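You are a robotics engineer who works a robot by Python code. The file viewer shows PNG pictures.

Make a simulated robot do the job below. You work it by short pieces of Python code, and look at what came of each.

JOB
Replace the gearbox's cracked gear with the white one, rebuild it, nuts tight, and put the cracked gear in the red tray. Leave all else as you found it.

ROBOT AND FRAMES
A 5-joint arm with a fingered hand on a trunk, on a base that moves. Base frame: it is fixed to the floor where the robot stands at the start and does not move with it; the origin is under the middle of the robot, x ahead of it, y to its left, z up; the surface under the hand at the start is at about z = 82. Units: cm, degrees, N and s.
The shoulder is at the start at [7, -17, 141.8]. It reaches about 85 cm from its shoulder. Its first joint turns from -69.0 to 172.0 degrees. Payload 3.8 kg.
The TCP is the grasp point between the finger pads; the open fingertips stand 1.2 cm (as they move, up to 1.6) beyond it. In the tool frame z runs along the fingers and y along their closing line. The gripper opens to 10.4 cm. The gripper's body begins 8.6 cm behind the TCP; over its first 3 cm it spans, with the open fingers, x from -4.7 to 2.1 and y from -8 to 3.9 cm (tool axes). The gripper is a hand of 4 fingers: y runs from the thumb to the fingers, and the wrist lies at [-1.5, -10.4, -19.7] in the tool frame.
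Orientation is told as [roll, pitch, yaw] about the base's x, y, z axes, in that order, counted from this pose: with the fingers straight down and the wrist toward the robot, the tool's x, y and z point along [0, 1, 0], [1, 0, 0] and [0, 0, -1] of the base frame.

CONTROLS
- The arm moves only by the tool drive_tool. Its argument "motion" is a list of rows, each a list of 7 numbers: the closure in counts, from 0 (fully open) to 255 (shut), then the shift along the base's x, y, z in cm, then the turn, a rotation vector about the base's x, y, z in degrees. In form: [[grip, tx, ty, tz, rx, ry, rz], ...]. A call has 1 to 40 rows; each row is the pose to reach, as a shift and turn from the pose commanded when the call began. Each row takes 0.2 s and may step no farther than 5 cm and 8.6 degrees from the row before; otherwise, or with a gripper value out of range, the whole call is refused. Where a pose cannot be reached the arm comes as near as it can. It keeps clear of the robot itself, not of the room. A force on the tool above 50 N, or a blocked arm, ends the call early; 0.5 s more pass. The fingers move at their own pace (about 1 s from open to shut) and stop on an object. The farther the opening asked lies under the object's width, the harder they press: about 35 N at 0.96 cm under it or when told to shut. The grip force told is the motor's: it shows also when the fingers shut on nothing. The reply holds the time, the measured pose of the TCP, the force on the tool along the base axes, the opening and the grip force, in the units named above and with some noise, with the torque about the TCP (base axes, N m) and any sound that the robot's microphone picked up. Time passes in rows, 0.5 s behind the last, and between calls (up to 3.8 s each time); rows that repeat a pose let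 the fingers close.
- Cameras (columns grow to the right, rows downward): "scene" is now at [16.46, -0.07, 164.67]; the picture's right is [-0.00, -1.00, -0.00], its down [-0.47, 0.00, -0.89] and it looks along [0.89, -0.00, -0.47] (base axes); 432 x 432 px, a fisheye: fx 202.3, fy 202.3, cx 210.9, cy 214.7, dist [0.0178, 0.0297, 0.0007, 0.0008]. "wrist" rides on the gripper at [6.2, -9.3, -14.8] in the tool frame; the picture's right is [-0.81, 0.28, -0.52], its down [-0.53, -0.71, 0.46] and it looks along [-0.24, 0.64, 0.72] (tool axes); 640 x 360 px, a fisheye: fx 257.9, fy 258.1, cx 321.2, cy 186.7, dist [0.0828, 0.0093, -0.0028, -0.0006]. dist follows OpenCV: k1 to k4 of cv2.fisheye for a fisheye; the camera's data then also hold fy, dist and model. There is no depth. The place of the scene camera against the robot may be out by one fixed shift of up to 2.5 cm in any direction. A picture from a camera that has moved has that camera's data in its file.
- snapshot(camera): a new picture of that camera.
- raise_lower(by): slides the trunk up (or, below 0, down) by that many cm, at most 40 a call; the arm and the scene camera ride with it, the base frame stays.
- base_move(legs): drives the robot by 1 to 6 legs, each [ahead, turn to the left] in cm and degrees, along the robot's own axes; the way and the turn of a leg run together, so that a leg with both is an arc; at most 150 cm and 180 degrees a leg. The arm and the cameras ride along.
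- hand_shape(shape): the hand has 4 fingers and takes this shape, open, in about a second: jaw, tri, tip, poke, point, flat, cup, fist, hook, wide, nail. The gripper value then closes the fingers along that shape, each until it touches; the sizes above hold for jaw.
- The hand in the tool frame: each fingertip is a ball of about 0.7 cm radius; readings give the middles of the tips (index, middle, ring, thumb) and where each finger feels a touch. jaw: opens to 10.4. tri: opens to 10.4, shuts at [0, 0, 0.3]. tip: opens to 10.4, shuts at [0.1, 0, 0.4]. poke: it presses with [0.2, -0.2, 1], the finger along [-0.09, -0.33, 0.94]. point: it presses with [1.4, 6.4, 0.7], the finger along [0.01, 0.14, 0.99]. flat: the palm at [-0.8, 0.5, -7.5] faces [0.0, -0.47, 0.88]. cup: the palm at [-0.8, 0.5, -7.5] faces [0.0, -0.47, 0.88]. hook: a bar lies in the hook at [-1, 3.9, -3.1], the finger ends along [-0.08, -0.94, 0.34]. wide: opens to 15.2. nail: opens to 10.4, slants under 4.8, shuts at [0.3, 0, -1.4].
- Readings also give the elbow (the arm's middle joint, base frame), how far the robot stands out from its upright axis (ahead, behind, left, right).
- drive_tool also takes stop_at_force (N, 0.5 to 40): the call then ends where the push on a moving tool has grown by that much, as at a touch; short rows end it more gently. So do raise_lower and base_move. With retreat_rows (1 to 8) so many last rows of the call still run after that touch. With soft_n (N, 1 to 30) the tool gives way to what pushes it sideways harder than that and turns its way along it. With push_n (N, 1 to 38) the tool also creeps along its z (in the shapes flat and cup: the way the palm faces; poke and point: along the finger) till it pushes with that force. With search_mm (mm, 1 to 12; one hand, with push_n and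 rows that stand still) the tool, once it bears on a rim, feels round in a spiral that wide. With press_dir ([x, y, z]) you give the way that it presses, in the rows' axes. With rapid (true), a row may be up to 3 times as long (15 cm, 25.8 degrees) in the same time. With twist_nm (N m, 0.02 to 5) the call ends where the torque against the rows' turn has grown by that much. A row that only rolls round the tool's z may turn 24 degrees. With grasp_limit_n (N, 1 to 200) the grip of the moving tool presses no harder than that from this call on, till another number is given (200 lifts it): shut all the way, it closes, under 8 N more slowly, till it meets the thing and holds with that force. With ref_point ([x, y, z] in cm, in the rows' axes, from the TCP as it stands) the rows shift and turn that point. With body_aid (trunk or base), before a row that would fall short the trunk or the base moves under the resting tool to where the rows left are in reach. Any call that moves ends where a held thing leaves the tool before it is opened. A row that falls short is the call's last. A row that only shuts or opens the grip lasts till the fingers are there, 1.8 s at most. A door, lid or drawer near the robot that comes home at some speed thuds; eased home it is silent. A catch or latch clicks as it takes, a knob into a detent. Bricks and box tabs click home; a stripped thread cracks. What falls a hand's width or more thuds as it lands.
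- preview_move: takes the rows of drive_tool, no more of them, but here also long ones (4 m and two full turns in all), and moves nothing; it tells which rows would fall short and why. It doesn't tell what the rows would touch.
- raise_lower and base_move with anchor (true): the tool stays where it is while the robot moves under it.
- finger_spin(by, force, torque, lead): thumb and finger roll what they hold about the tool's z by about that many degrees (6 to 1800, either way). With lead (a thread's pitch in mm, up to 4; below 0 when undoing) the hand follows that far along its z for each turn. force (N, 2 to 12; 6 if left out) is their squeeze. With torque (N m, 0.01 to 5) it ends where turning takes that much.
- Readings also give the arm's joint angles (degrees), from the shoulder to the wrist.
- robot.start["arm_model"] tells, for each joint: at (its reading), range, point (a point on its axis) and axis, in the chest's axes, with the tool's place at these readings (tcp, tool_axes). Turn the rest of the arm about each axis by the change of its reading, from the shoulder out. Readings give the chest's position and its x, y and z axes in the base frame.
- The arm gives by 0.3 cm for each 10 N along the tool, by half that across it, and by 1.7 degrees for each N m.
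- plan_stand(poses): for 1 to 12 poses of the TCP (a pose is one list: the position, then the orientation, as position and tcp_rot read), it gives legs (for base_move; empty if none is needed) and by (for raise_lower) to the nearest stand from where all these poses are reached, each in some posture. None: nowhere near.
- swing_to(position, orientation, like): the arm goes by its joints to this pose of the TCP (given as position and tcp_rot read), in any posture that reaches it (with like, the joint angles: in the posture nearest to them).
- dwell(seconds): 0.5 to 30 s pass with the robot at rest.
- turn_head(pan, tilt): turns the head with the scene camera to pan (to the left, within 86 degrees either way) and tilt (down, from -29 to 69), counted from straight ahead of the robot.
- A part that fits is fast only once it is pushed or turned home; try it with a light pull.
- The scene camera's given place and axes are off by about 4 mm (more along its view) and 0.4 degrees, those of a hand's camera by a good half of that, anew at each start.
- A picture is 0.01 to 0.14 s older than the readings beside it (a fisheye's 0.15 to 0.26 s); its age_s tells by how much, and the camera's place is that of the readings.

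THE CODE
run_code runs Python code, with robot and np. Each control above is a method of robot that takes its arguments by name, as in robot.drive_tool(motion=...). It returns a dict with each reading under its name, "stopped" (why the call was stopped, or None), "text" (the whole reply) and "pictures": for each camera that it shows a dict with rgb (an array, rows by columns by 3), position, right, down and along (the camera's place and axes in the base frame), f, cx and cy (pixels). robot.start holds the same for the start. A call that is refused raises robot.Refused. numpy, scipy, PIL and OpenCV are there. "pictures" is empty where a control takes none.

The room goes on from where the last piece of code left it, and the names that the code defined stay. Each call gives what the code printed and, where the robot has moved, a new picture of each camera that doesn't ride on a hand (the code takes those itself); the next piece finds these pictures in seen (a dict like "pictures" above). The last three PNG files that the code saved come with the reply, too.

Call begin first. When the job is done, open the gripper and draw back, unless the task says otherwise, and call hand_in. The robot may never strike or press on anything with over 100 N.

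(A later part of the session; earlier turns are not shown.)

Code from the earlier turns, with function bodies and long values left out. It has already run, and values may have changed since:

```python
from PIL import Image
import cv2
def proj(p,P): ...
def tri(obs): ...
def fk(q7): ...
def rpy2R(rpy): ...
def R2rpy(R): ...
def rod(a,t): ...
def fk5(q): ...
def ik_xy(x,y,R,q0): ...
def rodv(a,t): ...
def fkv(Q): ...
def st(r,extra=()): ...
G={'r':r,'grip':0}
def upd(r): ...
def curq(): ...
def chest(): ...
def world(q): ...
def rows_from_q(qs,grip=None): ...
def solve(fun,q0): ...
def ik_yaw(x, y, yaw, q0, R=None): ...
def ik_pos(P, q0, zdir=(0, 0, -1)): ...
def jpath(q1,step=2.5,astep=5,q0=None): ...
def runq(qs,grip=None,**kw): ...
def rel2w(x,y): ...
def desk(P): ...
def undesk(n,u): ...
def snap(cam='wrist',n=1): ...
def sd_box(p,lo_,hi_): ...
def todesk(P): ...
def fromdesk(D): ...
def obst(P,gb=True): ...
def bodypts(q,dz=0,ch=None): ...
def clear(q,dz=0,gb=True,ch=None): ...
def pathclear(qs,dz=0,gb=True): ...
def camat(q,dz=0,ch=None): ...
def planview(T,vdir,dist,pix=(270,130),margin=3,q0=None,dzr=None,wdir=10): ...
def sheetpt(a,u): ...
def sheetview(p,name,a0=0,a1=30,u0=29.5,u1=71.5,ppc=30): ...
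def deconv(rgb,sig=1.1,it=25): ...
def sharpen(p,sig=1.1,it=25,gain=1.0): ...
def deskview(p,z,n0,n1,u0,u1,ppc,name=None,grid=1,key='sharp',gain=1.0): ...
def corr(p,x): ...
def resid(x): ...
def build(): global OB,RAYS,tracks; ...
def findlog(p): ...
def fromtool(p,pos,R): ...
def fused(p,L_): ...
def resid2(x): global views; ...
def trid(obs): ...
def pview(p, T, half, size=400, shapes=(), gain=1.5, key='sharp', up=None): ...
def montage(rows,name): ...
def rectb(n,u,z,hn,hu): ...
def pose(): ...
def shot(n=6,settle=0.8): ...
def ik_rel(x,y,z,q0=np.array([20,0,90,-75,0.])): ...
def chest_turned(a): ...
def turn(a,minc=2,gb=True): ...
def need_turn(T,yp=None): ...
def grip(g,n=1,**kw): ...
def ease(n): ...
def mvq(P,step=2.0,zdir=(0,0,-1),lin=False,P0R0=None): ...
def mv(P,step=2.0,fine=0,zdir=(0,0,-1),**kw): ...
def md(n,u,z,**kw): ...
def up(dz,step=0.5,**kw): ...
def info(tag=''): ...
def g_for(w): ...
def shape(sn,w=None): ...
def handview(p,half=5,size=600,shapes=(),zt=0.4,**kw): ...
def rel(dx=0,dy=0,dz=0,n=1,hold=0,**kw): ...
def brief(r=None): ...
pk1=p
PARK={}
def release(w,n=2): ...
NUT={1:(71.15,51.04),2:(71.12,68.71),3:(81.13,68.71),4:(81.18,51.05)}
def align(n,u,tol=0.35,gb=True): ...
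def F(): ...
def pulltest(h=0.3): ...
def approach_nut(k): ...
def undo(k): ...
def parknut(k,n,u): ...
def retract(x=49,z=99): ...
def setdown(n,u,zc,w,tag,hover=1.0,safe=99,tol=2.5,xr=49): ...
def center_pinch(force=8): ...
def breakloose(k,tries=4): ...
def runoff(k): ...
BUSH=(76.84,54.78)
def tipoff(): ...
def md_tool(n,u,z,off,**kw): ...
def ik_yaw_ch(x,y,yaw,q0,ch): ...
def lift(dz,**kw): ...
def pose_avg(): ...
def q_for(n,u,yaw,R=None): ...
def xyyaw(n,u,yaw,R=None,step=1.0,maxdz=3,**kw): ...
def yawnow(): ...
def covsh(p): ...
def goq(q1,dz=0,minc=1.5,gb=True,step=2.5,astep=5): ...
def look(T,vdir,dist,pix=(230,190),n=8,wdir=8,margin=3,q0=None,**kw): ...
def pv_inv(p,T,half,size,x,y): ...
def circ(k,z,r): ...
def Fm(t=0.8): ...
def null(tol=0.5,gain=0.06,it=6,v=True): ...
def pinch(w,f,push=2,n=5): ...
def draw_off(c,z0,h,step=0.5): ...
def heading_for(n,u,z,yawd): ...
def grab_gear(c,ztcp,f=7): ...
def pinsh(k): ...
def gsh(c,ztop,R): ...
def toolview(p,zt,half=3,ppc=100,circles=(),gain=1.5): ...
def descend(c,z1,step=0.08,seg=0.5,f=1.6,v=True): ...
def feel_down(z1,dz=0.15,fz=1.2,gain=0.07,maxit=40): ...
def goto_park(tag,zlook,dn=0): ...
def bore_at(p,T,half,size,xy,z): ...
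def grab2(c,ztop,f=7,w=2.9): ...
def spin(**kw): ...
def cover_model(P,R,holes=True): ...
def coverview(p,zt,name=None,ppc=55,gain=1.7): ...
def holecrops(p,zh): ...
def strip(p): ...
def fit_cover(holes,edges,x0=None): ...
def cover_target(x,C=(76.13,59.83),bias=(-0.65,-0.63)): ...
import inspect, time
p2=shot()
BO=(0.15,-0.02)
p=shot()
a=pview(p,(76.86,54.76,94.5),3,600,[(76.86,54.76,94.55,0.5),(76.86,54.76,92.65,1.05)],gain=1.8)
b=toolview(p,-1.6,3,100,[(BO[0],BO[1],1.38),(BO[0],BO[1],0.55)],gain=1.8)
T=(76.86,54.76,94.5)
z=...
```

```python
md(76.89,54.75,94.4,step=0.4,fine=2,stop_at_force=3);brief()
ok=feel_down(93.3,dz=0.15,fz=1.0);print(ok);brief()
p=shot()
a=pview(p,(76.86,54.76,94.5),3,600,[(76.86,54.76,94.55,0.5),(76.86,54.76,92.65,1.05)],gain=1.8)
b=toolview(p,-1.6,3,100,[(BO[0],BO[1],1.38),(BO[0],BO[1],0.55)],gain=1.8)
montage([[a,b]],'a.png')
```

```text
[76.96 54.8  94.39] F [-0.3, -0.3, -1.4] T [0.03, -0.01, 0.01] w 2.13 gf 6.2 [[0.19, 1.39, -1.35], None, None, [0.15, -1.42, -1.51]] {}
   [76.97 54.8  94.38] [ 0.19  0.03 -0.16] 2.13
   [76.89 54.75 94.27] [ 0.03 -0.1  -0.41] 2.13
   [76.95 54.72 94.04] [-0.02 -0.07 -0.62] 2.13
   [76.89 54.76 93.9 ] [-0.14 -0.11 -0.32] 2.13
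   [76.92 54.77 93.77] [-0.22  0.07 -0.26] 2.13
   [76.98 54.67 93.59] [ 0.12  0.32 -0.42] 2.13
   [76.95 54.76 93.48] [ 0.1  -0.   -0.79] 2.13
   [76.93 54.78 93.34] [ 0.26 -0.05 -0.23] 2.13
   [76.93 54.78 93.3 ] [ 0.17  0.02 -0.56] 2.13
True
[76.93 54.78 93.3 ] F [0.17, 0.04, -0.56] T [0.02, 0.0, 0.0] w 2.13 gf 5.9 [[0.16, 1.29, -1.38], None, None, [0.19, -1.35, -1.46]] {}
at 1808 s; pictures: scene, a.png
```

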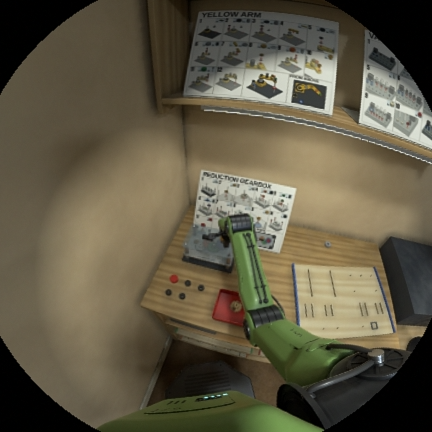

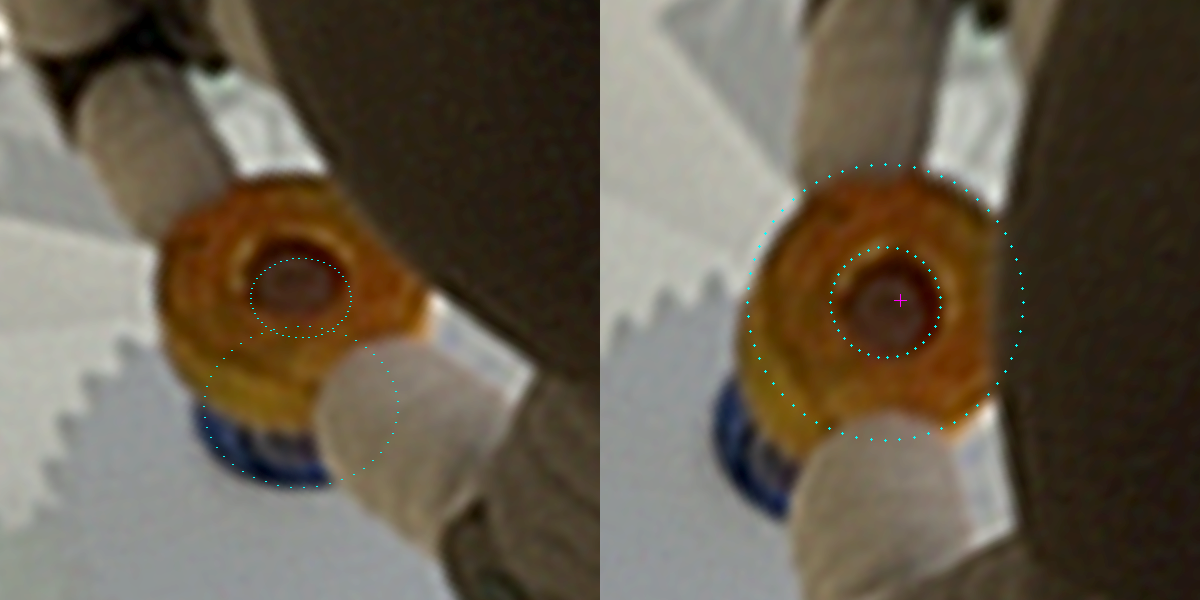

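```python
ok=feel_down(91.6,dz=0.15,fz=0.8);print(ok);brief();print(G['r']['fingertips'])
p=shot()
a=pview(p,(76.86,54.76,93.4),3,600,[(76.86,54.76,94.55,0.5),(76.86,54.76,93.4,1.35)],gain=1.8)
b=toolview(p,-1.6,3,100,[(BO[0],BO[1],1.38),(BO[0],BO[1],0.55)],gain=1.8)
montage([[a,b]],'a.png')
```

```text
[76.93 54.78 93.3 ] [-0.22 -0.23 -0.54] 2.13
   [76.86 54.7  93.13] [ 0.09 -0.14 -0.53] 2.13
   [76.87 54.71 93.04] [ 0.17 -0.2  -0.31] 2.13
   [76.93 54.76 92.9 ] [ 0.15  0.08 -0.39] 2.13
   [76.93 54.83 92.66] [-0.03 -0.51 -0.38] 2.13
   [76.98 54.86 92.54] [ 0.3  -0.24 -0.29] 2.13
   [76.98 54.79 92.34] [-0.1  -0.25 -0.18] 2.13
   [76.94 54.73 92.19] [-0.1  -0.22 -0.28] 2.13
   [76.92 54.76 92.05] [ 0.61 -0.06  0.2 ] 2.13
   [76.93 54.71 91.99] [ 0.45 -0.66  1.01] 2.15
   [76.93 54.7  91.95] [ 0.96 -0.89  0.91] 2.13
False
[76.93 54.7  91.95] F [1.06, -0.77, 0.91] T [-0.03, 0.03, 0.02] w 2.13 gf 5.9 [[0.15, 1.27, -1.45], None, None, [0.22, -1.51, -1.28]] {}
[[0.35, 1.64, -1.41], [-0.97, -0.2, -5.86], [-2.64, -0.44, -6.61], [0.26, -2.02, -1.37]]
at 1823 s; pictures: scene, a.png
```

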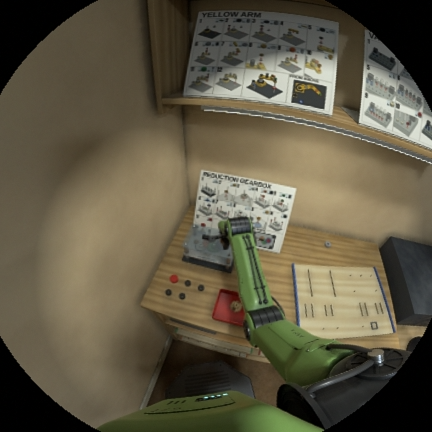

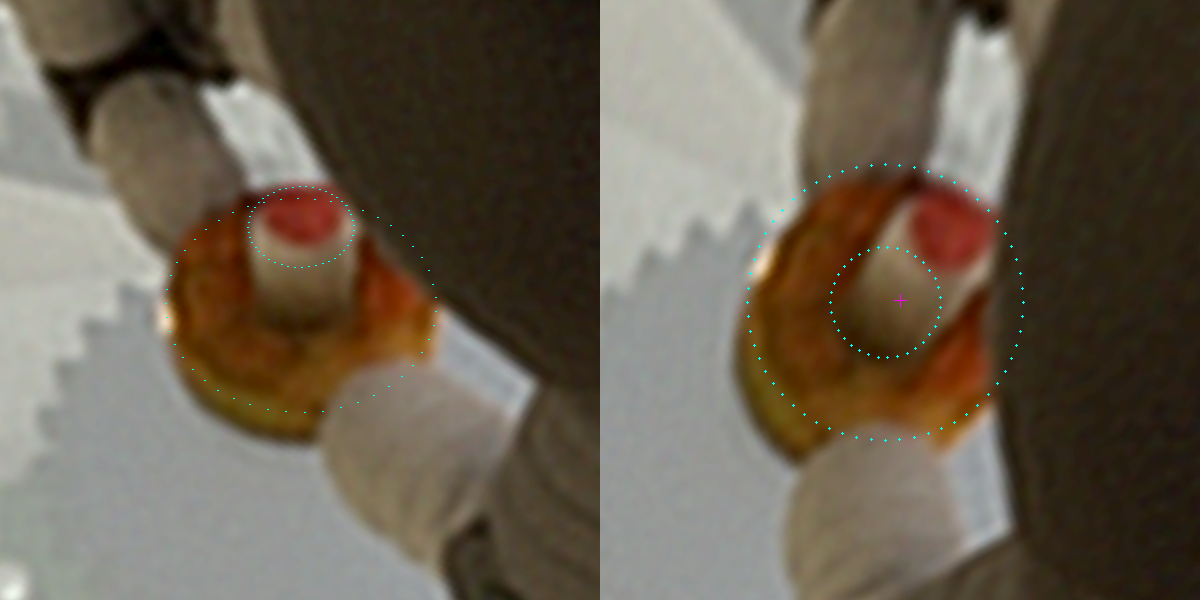

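```python
rel(dz=0.05,hold=1);release(3.7);brief()
up(2.5,0.5);
print(todesk(pk1['P']).round(2),R2rpy(pk1['R']).round(1))
Pk=todesk(pk1['P'])
md(76.9,54.7,max(Pk[2],96));md(*Pk,fine=1);p=shot();brief()
T=(76.86,54.76,93.4);sh=[(76.86,54.76,94.55,0.5),(76.86,54.76,93.4,1.35)]
montage([[pview(q_,T,3,600,sh,gain=1.6) for q_ in (pk1,p)]],'a.png')
```

```text
[76.92 54.71 92.  ] F [0.36, 0.14, 1.2] T [0.01, -0.06, -0.01] w 3.77 gf 0.0 [[0.48, 2.32, -0.52], None, None, None] {}
[ 76.75  54.79 102.  ] [ 0.1 -0.2  6.6]
[ 76.73  54.85 101.99] F [0.23, 0.03, -0.27] T [0.01, -0.02, 0.01] w 3.74 gf 0.0 None {}
at 1831 s; pictures: scene, a.png
```

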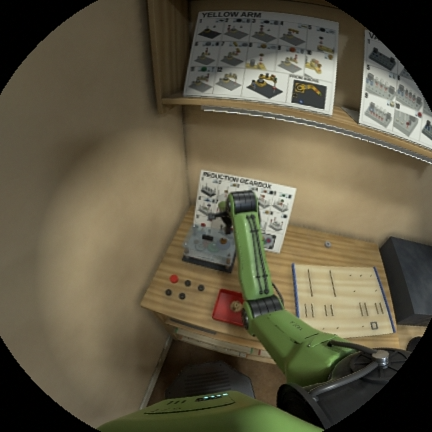

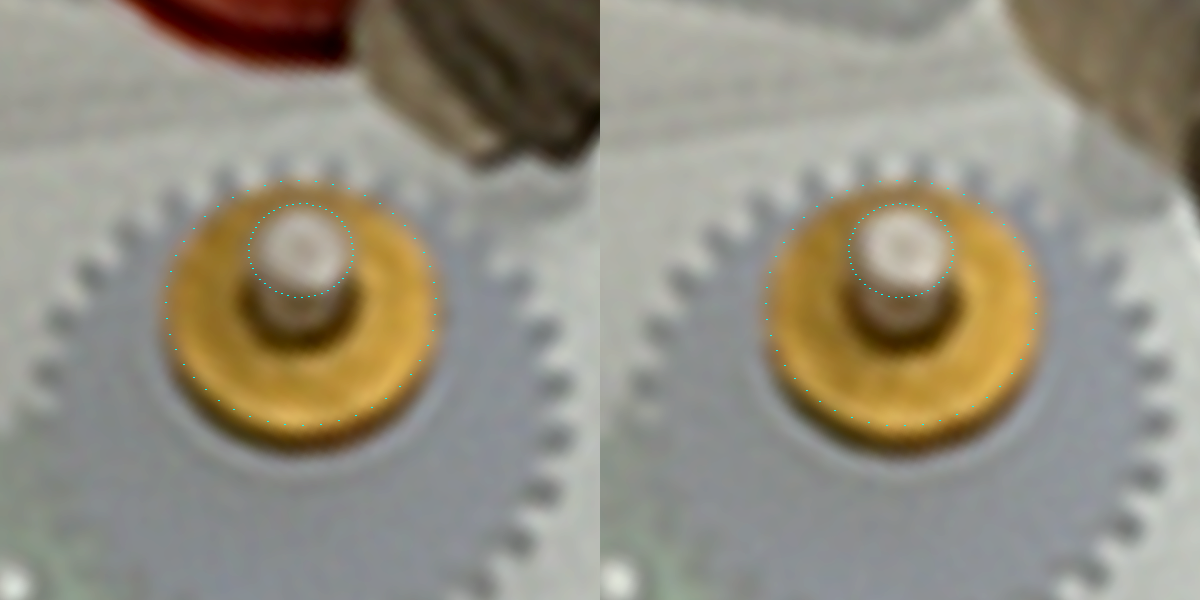

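```python
shape('tip',3.9)
md(80,62,103);ps1=shot()
md(86,60,103);ps2=shot()
rows=[]
for q_ in (ps1,ps2):
    rows.append([pview(q_,(*NUT[k],93.2),1.5,300,[(*NUT[k],93.78,0.2),(*NUT[k],92.65,0.45)],gain=1.3) for k in (1,2,3,4)])
montage(rows,'a.png');Image.fromarray(ps1['sharp'].astype(np.uint8)).resize((1280,720),Image.BICUBIC).save('b.png')
```

```text
at 1839 s; pictures: scene, a.png, b.png
```

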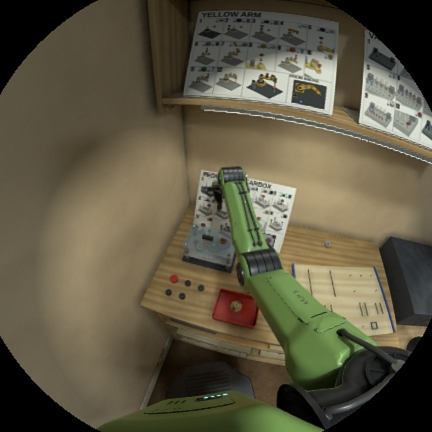

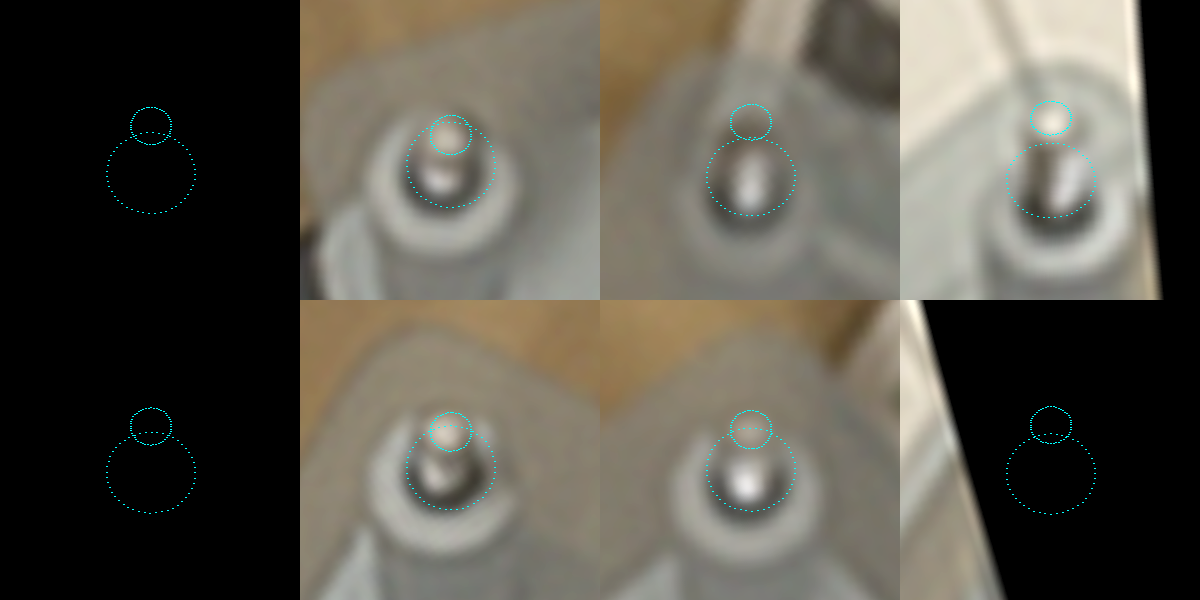

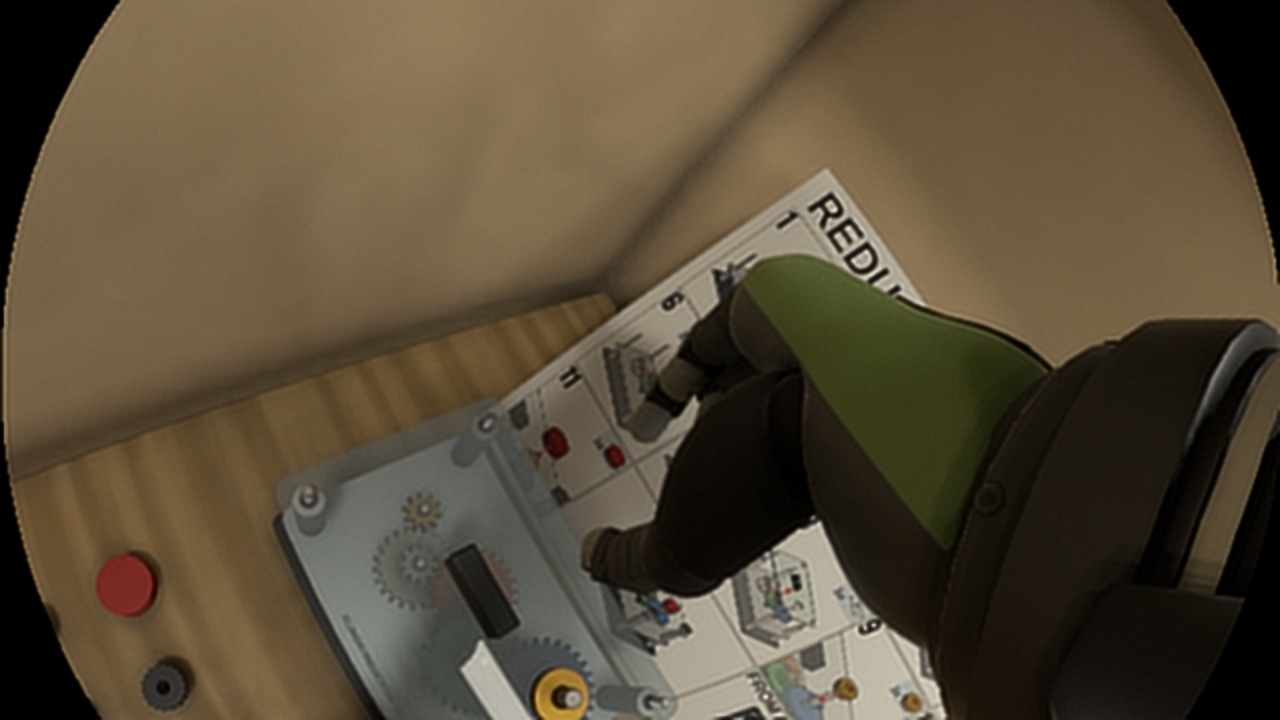

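```python
md(76,57,104);ps3=shot()
md(72,50,104);ps4=shot()
montage([[deskview(q_,92.65,67,85,47,73,25,grid=2,gain=1.3) for q_ in (ps1,ps2)],[deskview(q_,92.65,67,85,47,73,25,grid=2,gain=1.3) for q_ in (ps3,ps4)]],'a.png')
Image.fromarray(ps3['sharp'].astype(np.uint8)).resize((1280,720),Image.BICUBIC).save('b.png')
```

```text
at 1844 s; pictures: scene, a.png, b.png
```

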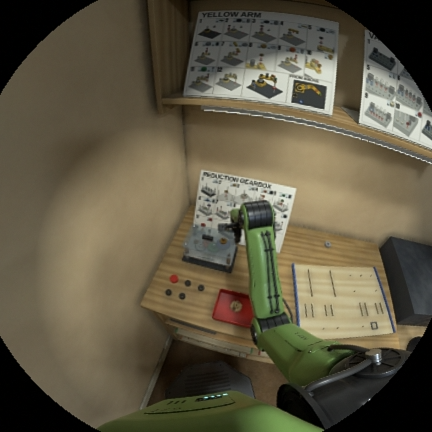

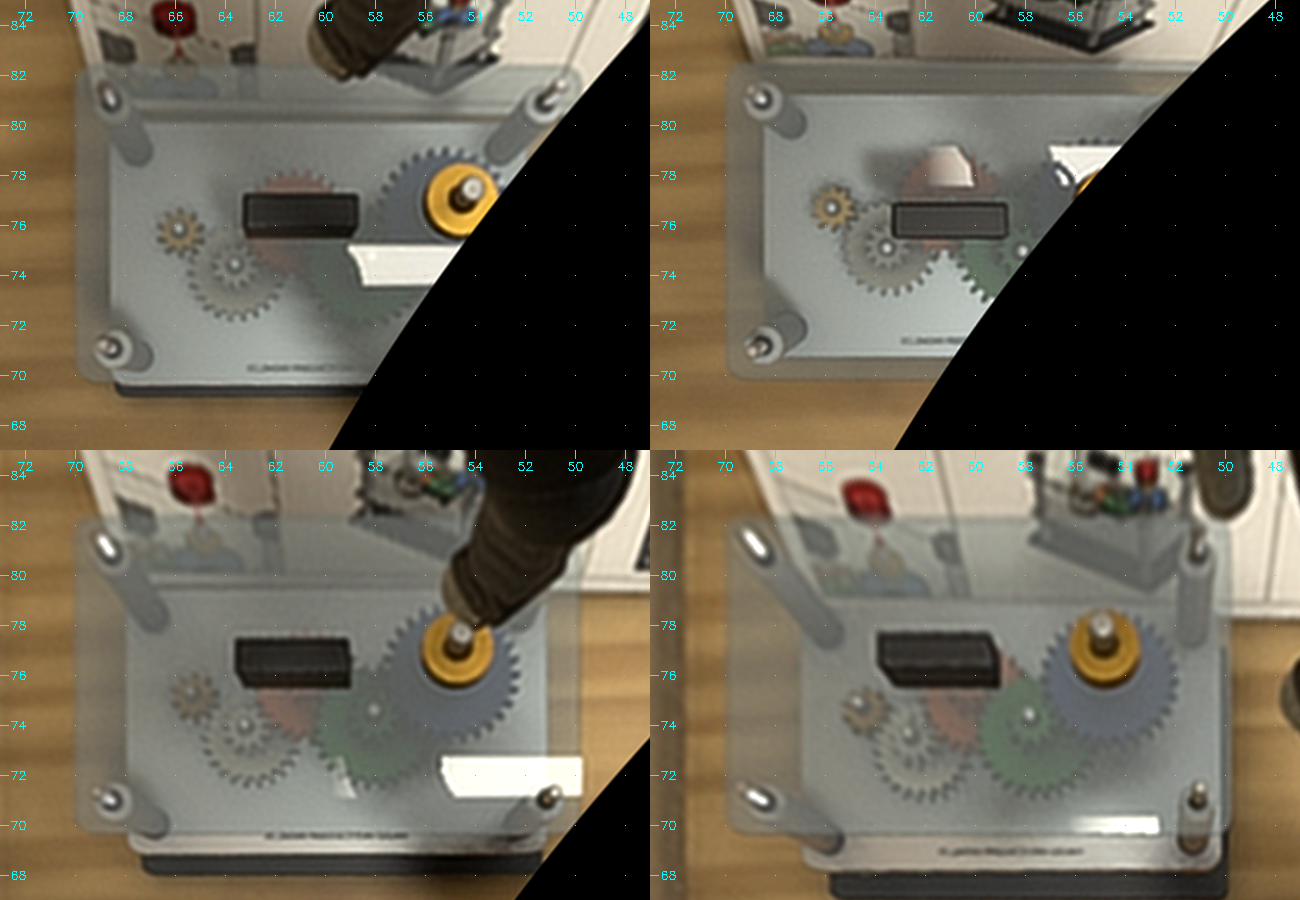

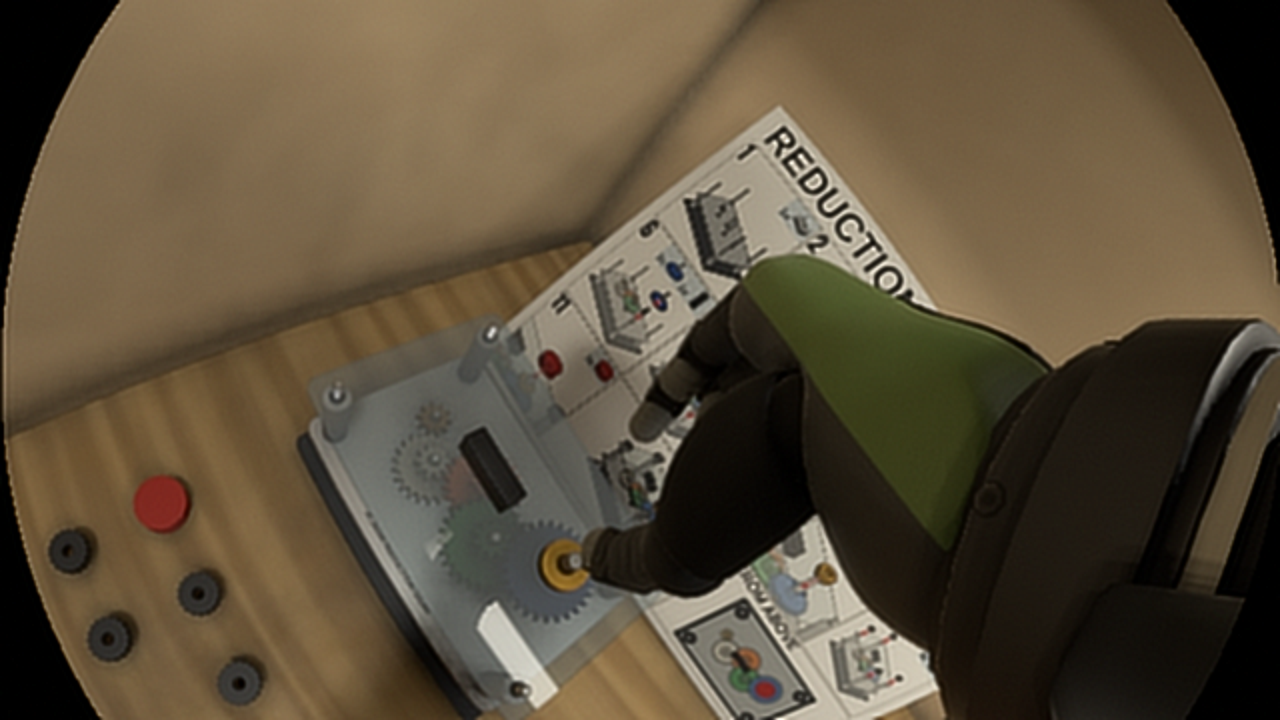

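```python
retract(46,101)
def look_nut(tag):
    c=PARK[tag]['c'];align(*c,tol=1.5);md(c[0],c[1],97);md(c[0]+3,c[1]+2,88,fine=1);pa=shot()
    md(c[0],c[1],87,fine=1);pb=shot()
    print(c,clear(curq()))
    montage([[deskview(q_,83.35,c[0]-2.5,c[0]+2.5,c[1]-2.5,c[1]+2.5,100,gain=2.2) for q_ in (pa,pb)]],'a.png')
    return pa,pb
pa,pb=look_nut('nut1')
```

```text
heading [25.94, 34.25, 25.0] left 0.03
(np.float64(59.509703852922925), np.float64(64.41255423771563)) {'desk': (3.8, 1), 'wallL': (9.0, 4), 'wallB': (35.9, 5), 'shelf': (30.6, 11), 'gb': (1.4, 5), 'tray': (5.4, 0), 'sheet': (18.9, 2)}
at 1857 s; pictures: scene, a.png
```

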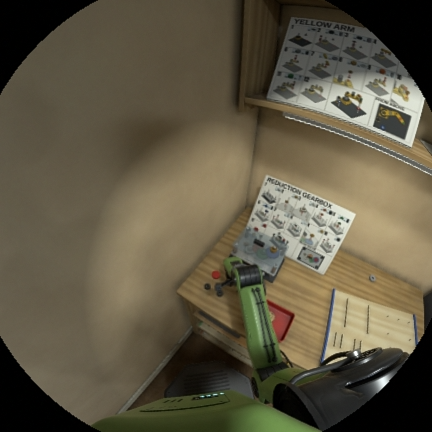

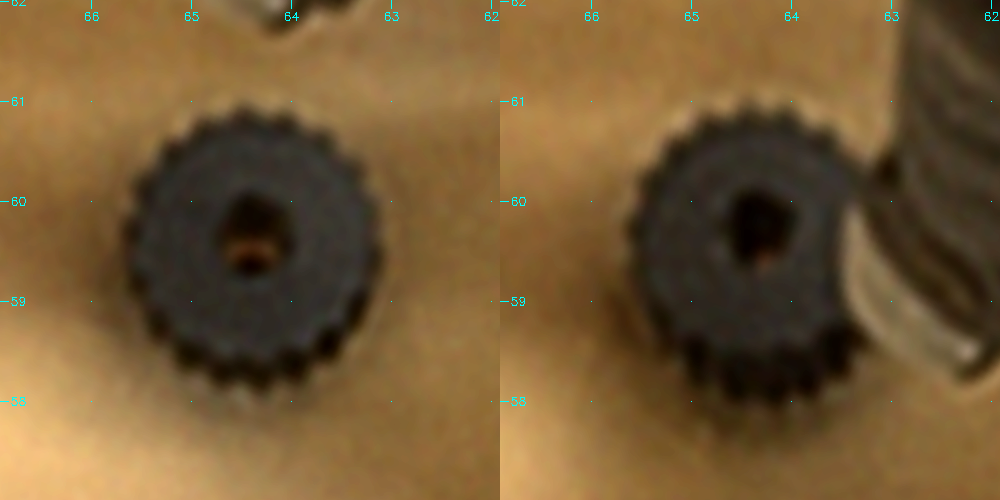

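```python
def pick_nut(c,z=83.32,f=7):
    grip(g_for(3.9))
    md(c[0],c[1],84.8,step=0.7,fine=2,stop_at_force=3);brief()
    r=md(c[0],c[1],z,step=0.2,fine=1,stop_at_force=2.5);Fm();brief()
    cc=center_pinch(f);z0=pose()[0][2]
    up(2,0.4);Fm(1.0);brief();print(G['r']['fingertips'])
    return shot(),z0
def nut_inhand(p,zt,off=(0,0),name='a.png'):
    montage([[toolview(p,z_,2.0,110,[(off[0],off[1],1.28),(off[0],off[1],0.36)],gain=2.4) for z_ in (zt+0.1,zt,zt-0.1)]],name)
p,z0=pick_nut((59.68,64.37))
nut_inhand(p,z0-83.35)
```

```text
[59.72 64.36 84.85] F [0.8, -0.8, 0.5] T [0.01, 0.0, 0.0] w 3.87 gf 0.1 None {}
[59.65 64.36 83.35] F [-0.18, 0.45, -0.02] T [-0.03, 0.01, 0.0] w 3.87 gf 0.0 None {}
[59.66 64.31 83.25] F [-0.57, -0.09, -0.09] T [-0.03, 0.02, 0.03] w 2.15 gf 7.2 [[-0.03, 1.39, 0.41], None, None, [-0.02, -1.34, 0.27]] {}
pinch centre [59.68 64.32 83.25] tips [[0.0, 1.78, 0.38], [0.02, -1.76, 0.27]]
[59.64 64.3  85.23] F [-0.1, 0.07, -0.01] T [0.01, 0.0, 0.02] w 2.15 gf 7.4 [[-0.03, 1.27, 0.41], None, None, [0.05, -1.3, 0.32]] {}
[[0.0, 1.78, 0.38], [-0.86, -0.32, -5.83], [-2.55, -0.47, -6.43], [0.02, -1.76, 0.27]]
at 1871 s; pictures: scene, a.png
```

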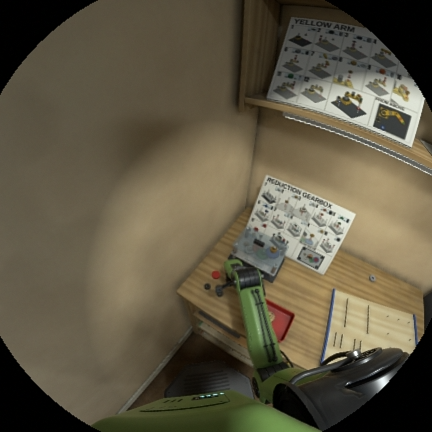

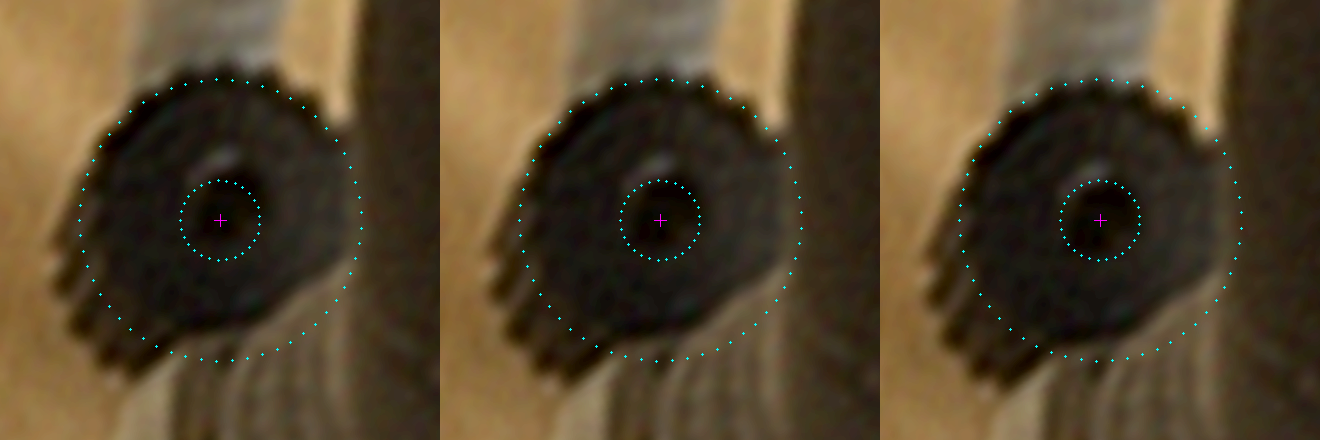

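```python
def over_stud(k,off=(0,0),zh=96.2):
    up(99.5-pose()[0][2],2);retract(49,99.5);align(*NUT[k])
    md_tool(*NUT[k],99,off);md_tool(*NUT[k],zh,off,step=1,fine=2,stop_at_force=4);brief();print(clear(curq()))
    return shot()
def stud_view(p,k,zt,name='a.png'):
    zt_=todesk(p['P'])[2]-zt
    T=(*NUT[k],(93.5+zt_)/2)
    a=pview(p,T,2.5,600,[(*NUT[k],93.78,0.2),(*NUT[k],92.65,0.45),(*NUT[k],zt_,0.36),(*NUT[k],zt_,1.28)],gain=2.0)
    b=toolview(p,zt,2.5,120,[(0,0,1.28),(0,0,0.36)],gain=2.4)
    montage([[a,b]],name)
ZT=z0-83.35
p=over_stud(1,(-0.03,0.04));stud_view(p,1,ZT)
```

```text
heading [25.78, 34.35, 6.2] left -0.18
[71.13 51.09 96.25] F [-0.1, 0.4, 0.3] T [-0.01, 0.0, 0.02] w 1.94 gf 7.1 [[0.09, 1.42, 0.4], None, None, [-0.04, -1.17, 0.25]] {}
{'desk': (13.0, 1), 'wallL': (23.8, 9), 'wallB': (23.8, 5), 'shelf': (17.6, 11), 'gb': (0.0, 1), 'tray': (10.4, 0), 'sheet': (12.3, 2)}
at 1882 s; pictures: scene, a.png
```

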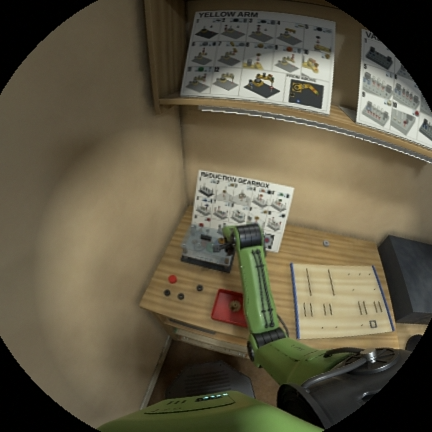

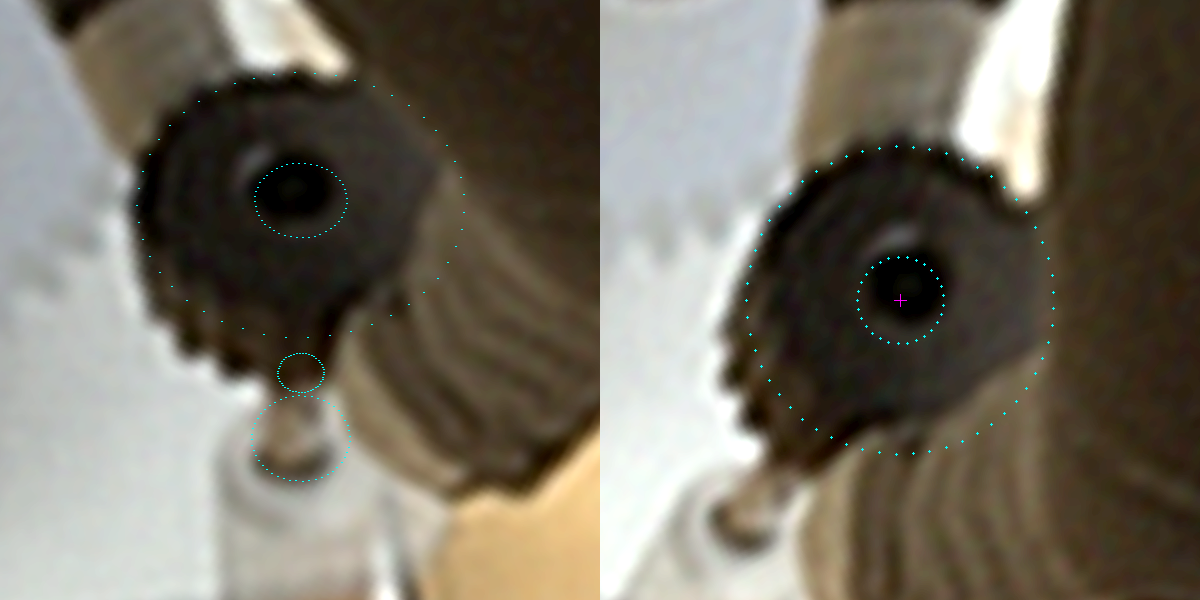

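```python
md_tool(NUT[1][0],NUT[1][1]+0.02,95.25,(-0.03,0.09),step=0.4,fine=2,stop_at_force=3);brief()
ok=feel_down(93.9,dz=0.12,fz=0.9);print(ok);brief();print(G['r']['fingertips'])
p=shot();stud_view(p,1,ZT)
```

```text
[70.97 51.03 95.25] F [0.0, 0.6, -0.3] T [-0.01, 0.0, 0.03] w 1.98 gf 7.0 [[-0.02, 1.34, 0.44], None, None, [-0.17, -1.21, 0.36]] {}
   [70.97 51.05 95.23] [-0.2   0.09 -0.08] 1.98
   [71.05 51.06 95.15] [-0.01 -0.24 -0.16] 2.09
   [71.   51.01 95.03] [-0.17 -0.25 -0.07] 2.09
   [71.01 51.05 94.88] [-0.17 -0.18 -0.21] 2.09
   [71.08 50.96 94.78] [0.51 0.1  0.57] 2.11
   [71.08 51.02 94.69] [ 0.53 -0.42  0.3 ] 2.11
   [71.13 51.05 94.53] [ 0.45 -0.58  0.11] 2.01
   [71.14 50.96 94.37] [ 0.26 -0.4  -0.15] 1.91
   [71.16 51.05 94.26] [ 0.02 -0.29  0.02] 1.91
   [71.17 51.05 94.24] [0.27 0.12 0.79] 2.01
   [71.23 50.99 94.22] [0.24 0.58 2.51] 2.03
   [71.22 50.98 94.21] [0.26 0.36 2.74] 2.03
False
[71.22 50.98 94.21] F [0.22, 0.39, 2.74] T [-0.04, -0.04, -0.02] w 2.03 gf 7.3 [[-0.11, 1.3, 0.3], None, None, [-0.02, -1.33, 0.35]] {}
[[-0.01, 1.75, 0.46], [-0.79, -0.18, -5.95], [-2.5, -0.38, -6.63], [-0.03, -1.81, 0.38]]
at 1903 s; pictures: scene, a.png
```

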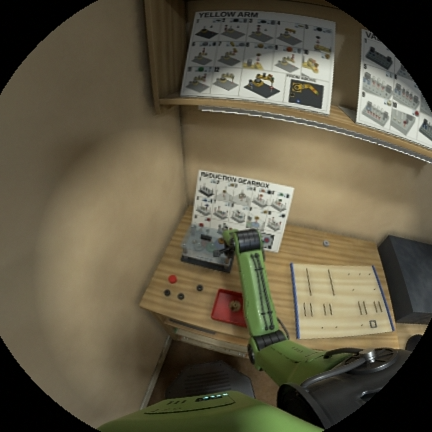

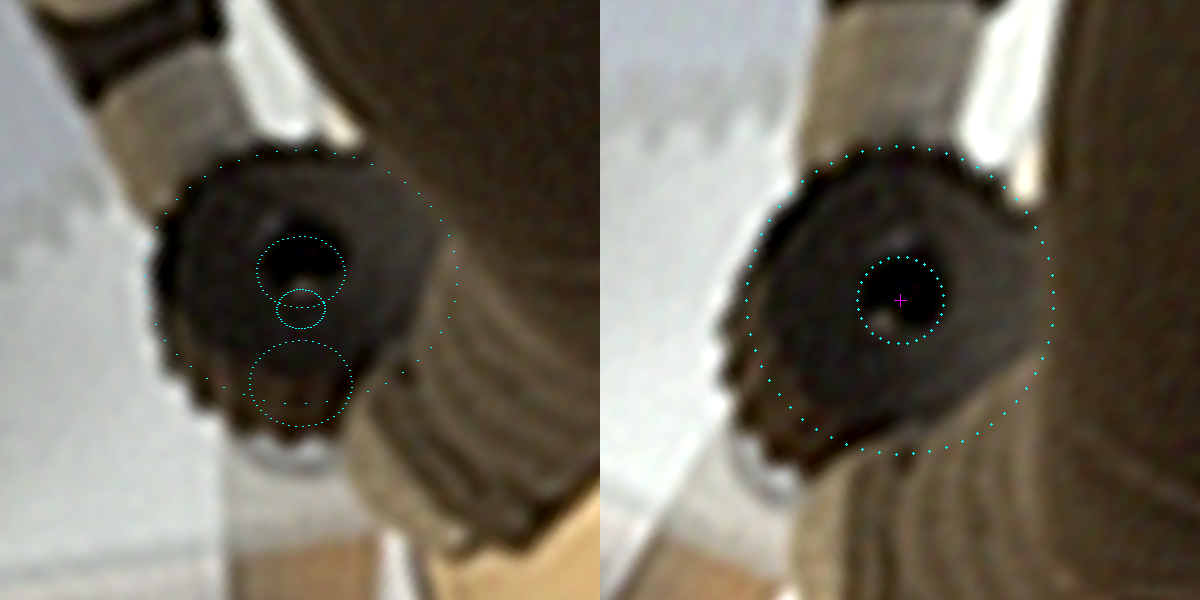

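```python
md(71.17,51.03,94.24,step=0.1,fine=1,stop_at_force=3);Fm();brief()
t0=time.time();r=spin(by=390,force=5);print(round(time.time()-t0),r['text'][:900]);Fm();brief()
p=shot();stud_view(p,1,ZT)
```

```text
[71.12 51.01 94.17] F [0.17, 0.01, 2.5] T [0.01, 0.02, -0.01] w 2.04 gf 7.2 [[-0.03, 1.32, 0.41], None, None, [-0.11, -1.3, 0.33]] {}
spin {'by': 390, 'force': 5} rolled 389.0 strokes 11 stop: None z 94.15 w 2.79 gf 0.1 {}
34 time_s: 1927.4
position: [84.07, 24.67, 94.15]
tcp_rot: [-0.1, 0.3, 5.7]
force: [0.2, 0.0, -0.2]
ft_torque: [-0.03, 0.02, -0.01]
grip_width: 2.79
gripper_force: 0.1
shape: tip
fingertips: [[0.72, 2.01, 0.43], [-0.81, -0.26, -5.12], [-2.51, -0.57, -5.96], [-0.8, -2.17, 0.31]]
joint angles: [16.1, 0.4, 0.0, 98.8, 0.0, -78.1, 0.4]
elbow: [47.51, 19.04, 104.57]
trunk travel left (down, up): [-81.7, 12.3]
robot x, y, heading: [25.78, 34.35, 6.2]
stands out: [61.2, 27.2, 30.9, 30.9]
chest position: [26.13, 34.08, 136.46]
chest axes: [[0.994, 0.1092, -0.0001], [-0.1092, 0.994, 0.0002], [0.0001, -0.0002, 1.0]]
head pan, tilt: [-10.0, 45.0]
fingers rolled: 389.0
strokes: 11
[71.25 51.09 94.15] F [-0.08, 0.12, -0.13] T [-0.03, 0.02, -0.02] w 3.03 gf 0.1 None {}
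at 1929 s; pictures: scene, a.png
```

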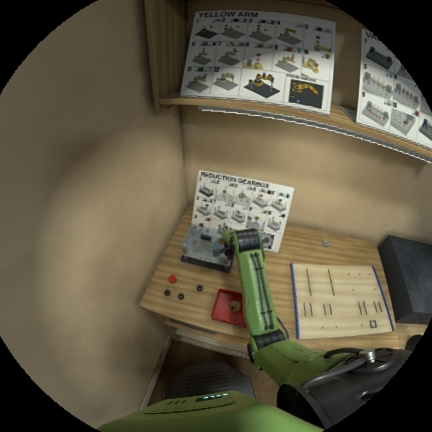

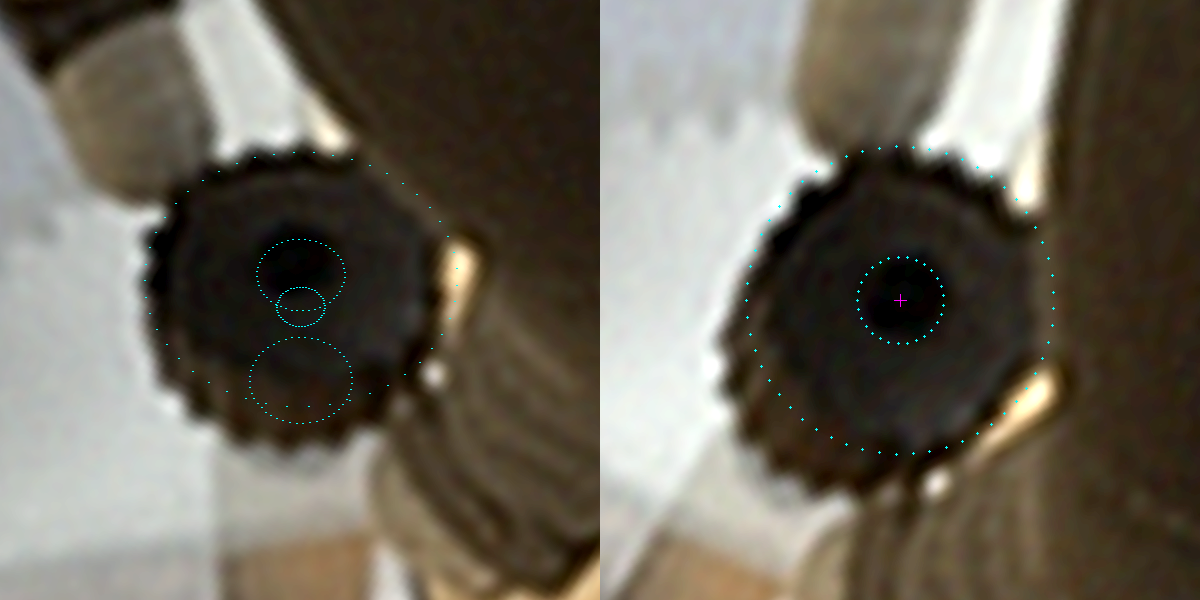

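```python
release(3.4)
d=pulltest(0.25);rel(dz=-0.25,n=2,hold=2);Fm();brief()
```

```text
pull: dF [-0.24 -0.26 -2.93] dz -0.09 touch [[0.05, 1.23, 0.43], None, None, [0.04, -1.4, 0.38]] [[-0.01, 1.22, 0.44], None, None, [-0.04, -1.28, 0.31]]
[71.27 51.03 94.07] F [1.04, -0.99, 0.02] T [0.01, -0.02, -0.01] w 1.92 gf 6.8 [[-0.05, 1.18, 0.45], None, None, [0.09, -1.46, 0.31]] {}
at 1935 s; pictures: scene
```

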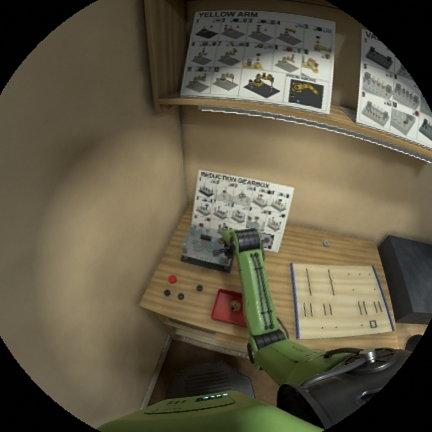

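```python
null(it=3)
for i in range(4):
    r=spin(by=390,force=5)
    if r['stopped'] or r['fingers rolled']<370: print(r['text'][-300:]);break
    z=pose()[0][2]
    if z>94.0: rel(dz=max(-0.1,93.95-z),hold=1)
Fm();brief()
p=shot();stud_view(p,1,ZT)
```

```text
null [71.27 51.03 94.07] [ 0.2  -0.35  0.38]
spin {'by': 390, 'force': 5} rolled 388.0 strokes 10 stop: None z 94.04 w 2.61 gf 0.1 {}
spin {'by': 390, 'force': 5} rolled 283.0 strokes 7 stop: it turns too hard, or the strokes slip, at about 0.15 N m z 94.09 w 2.81 gf 0.1 {}
77, 34.35, 6.2]
stands out: [61.1, 27.2, 30.9, 30.9]
chest position: [26.15, 34.1, 136.35]
chest axes: [[0.994, 0.109, 0.0], [-0.109, 0.994, 0.0001], [0.0, -0.0001, 1.0]]
head pan, tilt: [-10.0, 45.0]
fingers rolled: 283.0
strokes: 7
stopped: it turns too hard, or the strokes slip, at about 0.15 N m
[71.2  51.1  93.99] F [0.24, -0.01, 0.0] T [-0.03, 0.0, -0.03] w 3.19 gf 0.1 None {}
at 1975 s; pictures: scene, a.png
```

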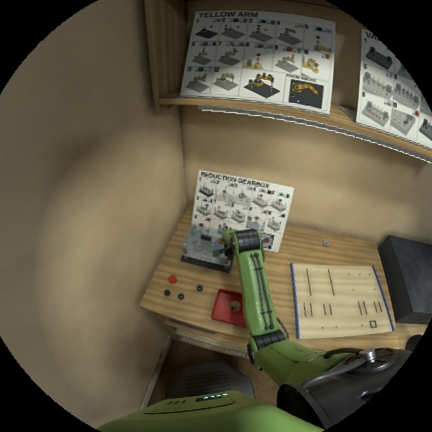

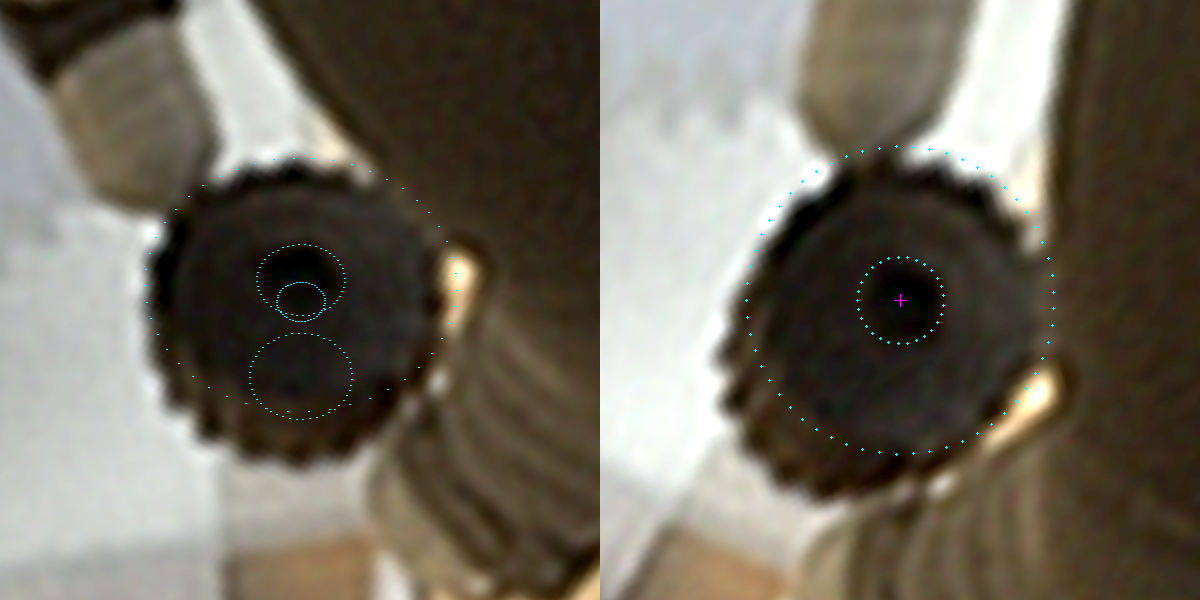

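```python
def polar(p,k,z=93.95,r0=1.15,r1=1.45,c=None):
    c=c or NUT[k]
    th=np.radians(np.arange(0,360,0.5));rr=np.linspace(r0,r1,16)
    P=np.stack([c[0]+rr[:,None]*np.cos(th),c[1]+rr[:,None]*np.sin(th),np.full((16,720),z)],-1)
    uv=proj(p,fromdesk(P)).astype(np.float32)
    return cv2.remap(p['sharp'],uv[...,0],uv[...,1],cv2.INTER_CUBIC)
def nv(p,k,size=330): return deskview(p,93.95,NUT[k][0]-1.9,NUT[k][0]+1.9,NUT[k][1]-1.9,NUT[k][1]+1.9,size/3.8,grid=0,gain=1.8)[:size,:size]
release(3.9);seq=[shot()]
for i in range(3):
    r=spin(by=60,force=12);release(3.9);seq.append(shot())
montage([[nv(q_,1) for q_ in seq]],'a.png')
```

```text
spin {'by': 60, 'force': 12} rolled 41.0 strokes 2 stop: it turns too hard, or the strokes slip, at about 0.20 N m z 94.07 w 3.17 gf 0.1 {}
spin {'by': 60, 'force': 12} rolled 36.0 strokes 2 stop: it turns too hard, or the strokes slip, at about 0.22 N m z 94.07 w 3.1 gf 0.1 {}
spin {'by': 60, 'force': 12} rolled 37.0 strokes 2 stop: it turns too hard, or the strokes slip, at about 0.23 N m z 94.07 w 2.95 gf 0.1 {}
at 2006 s; pictures: scene, a.png
```

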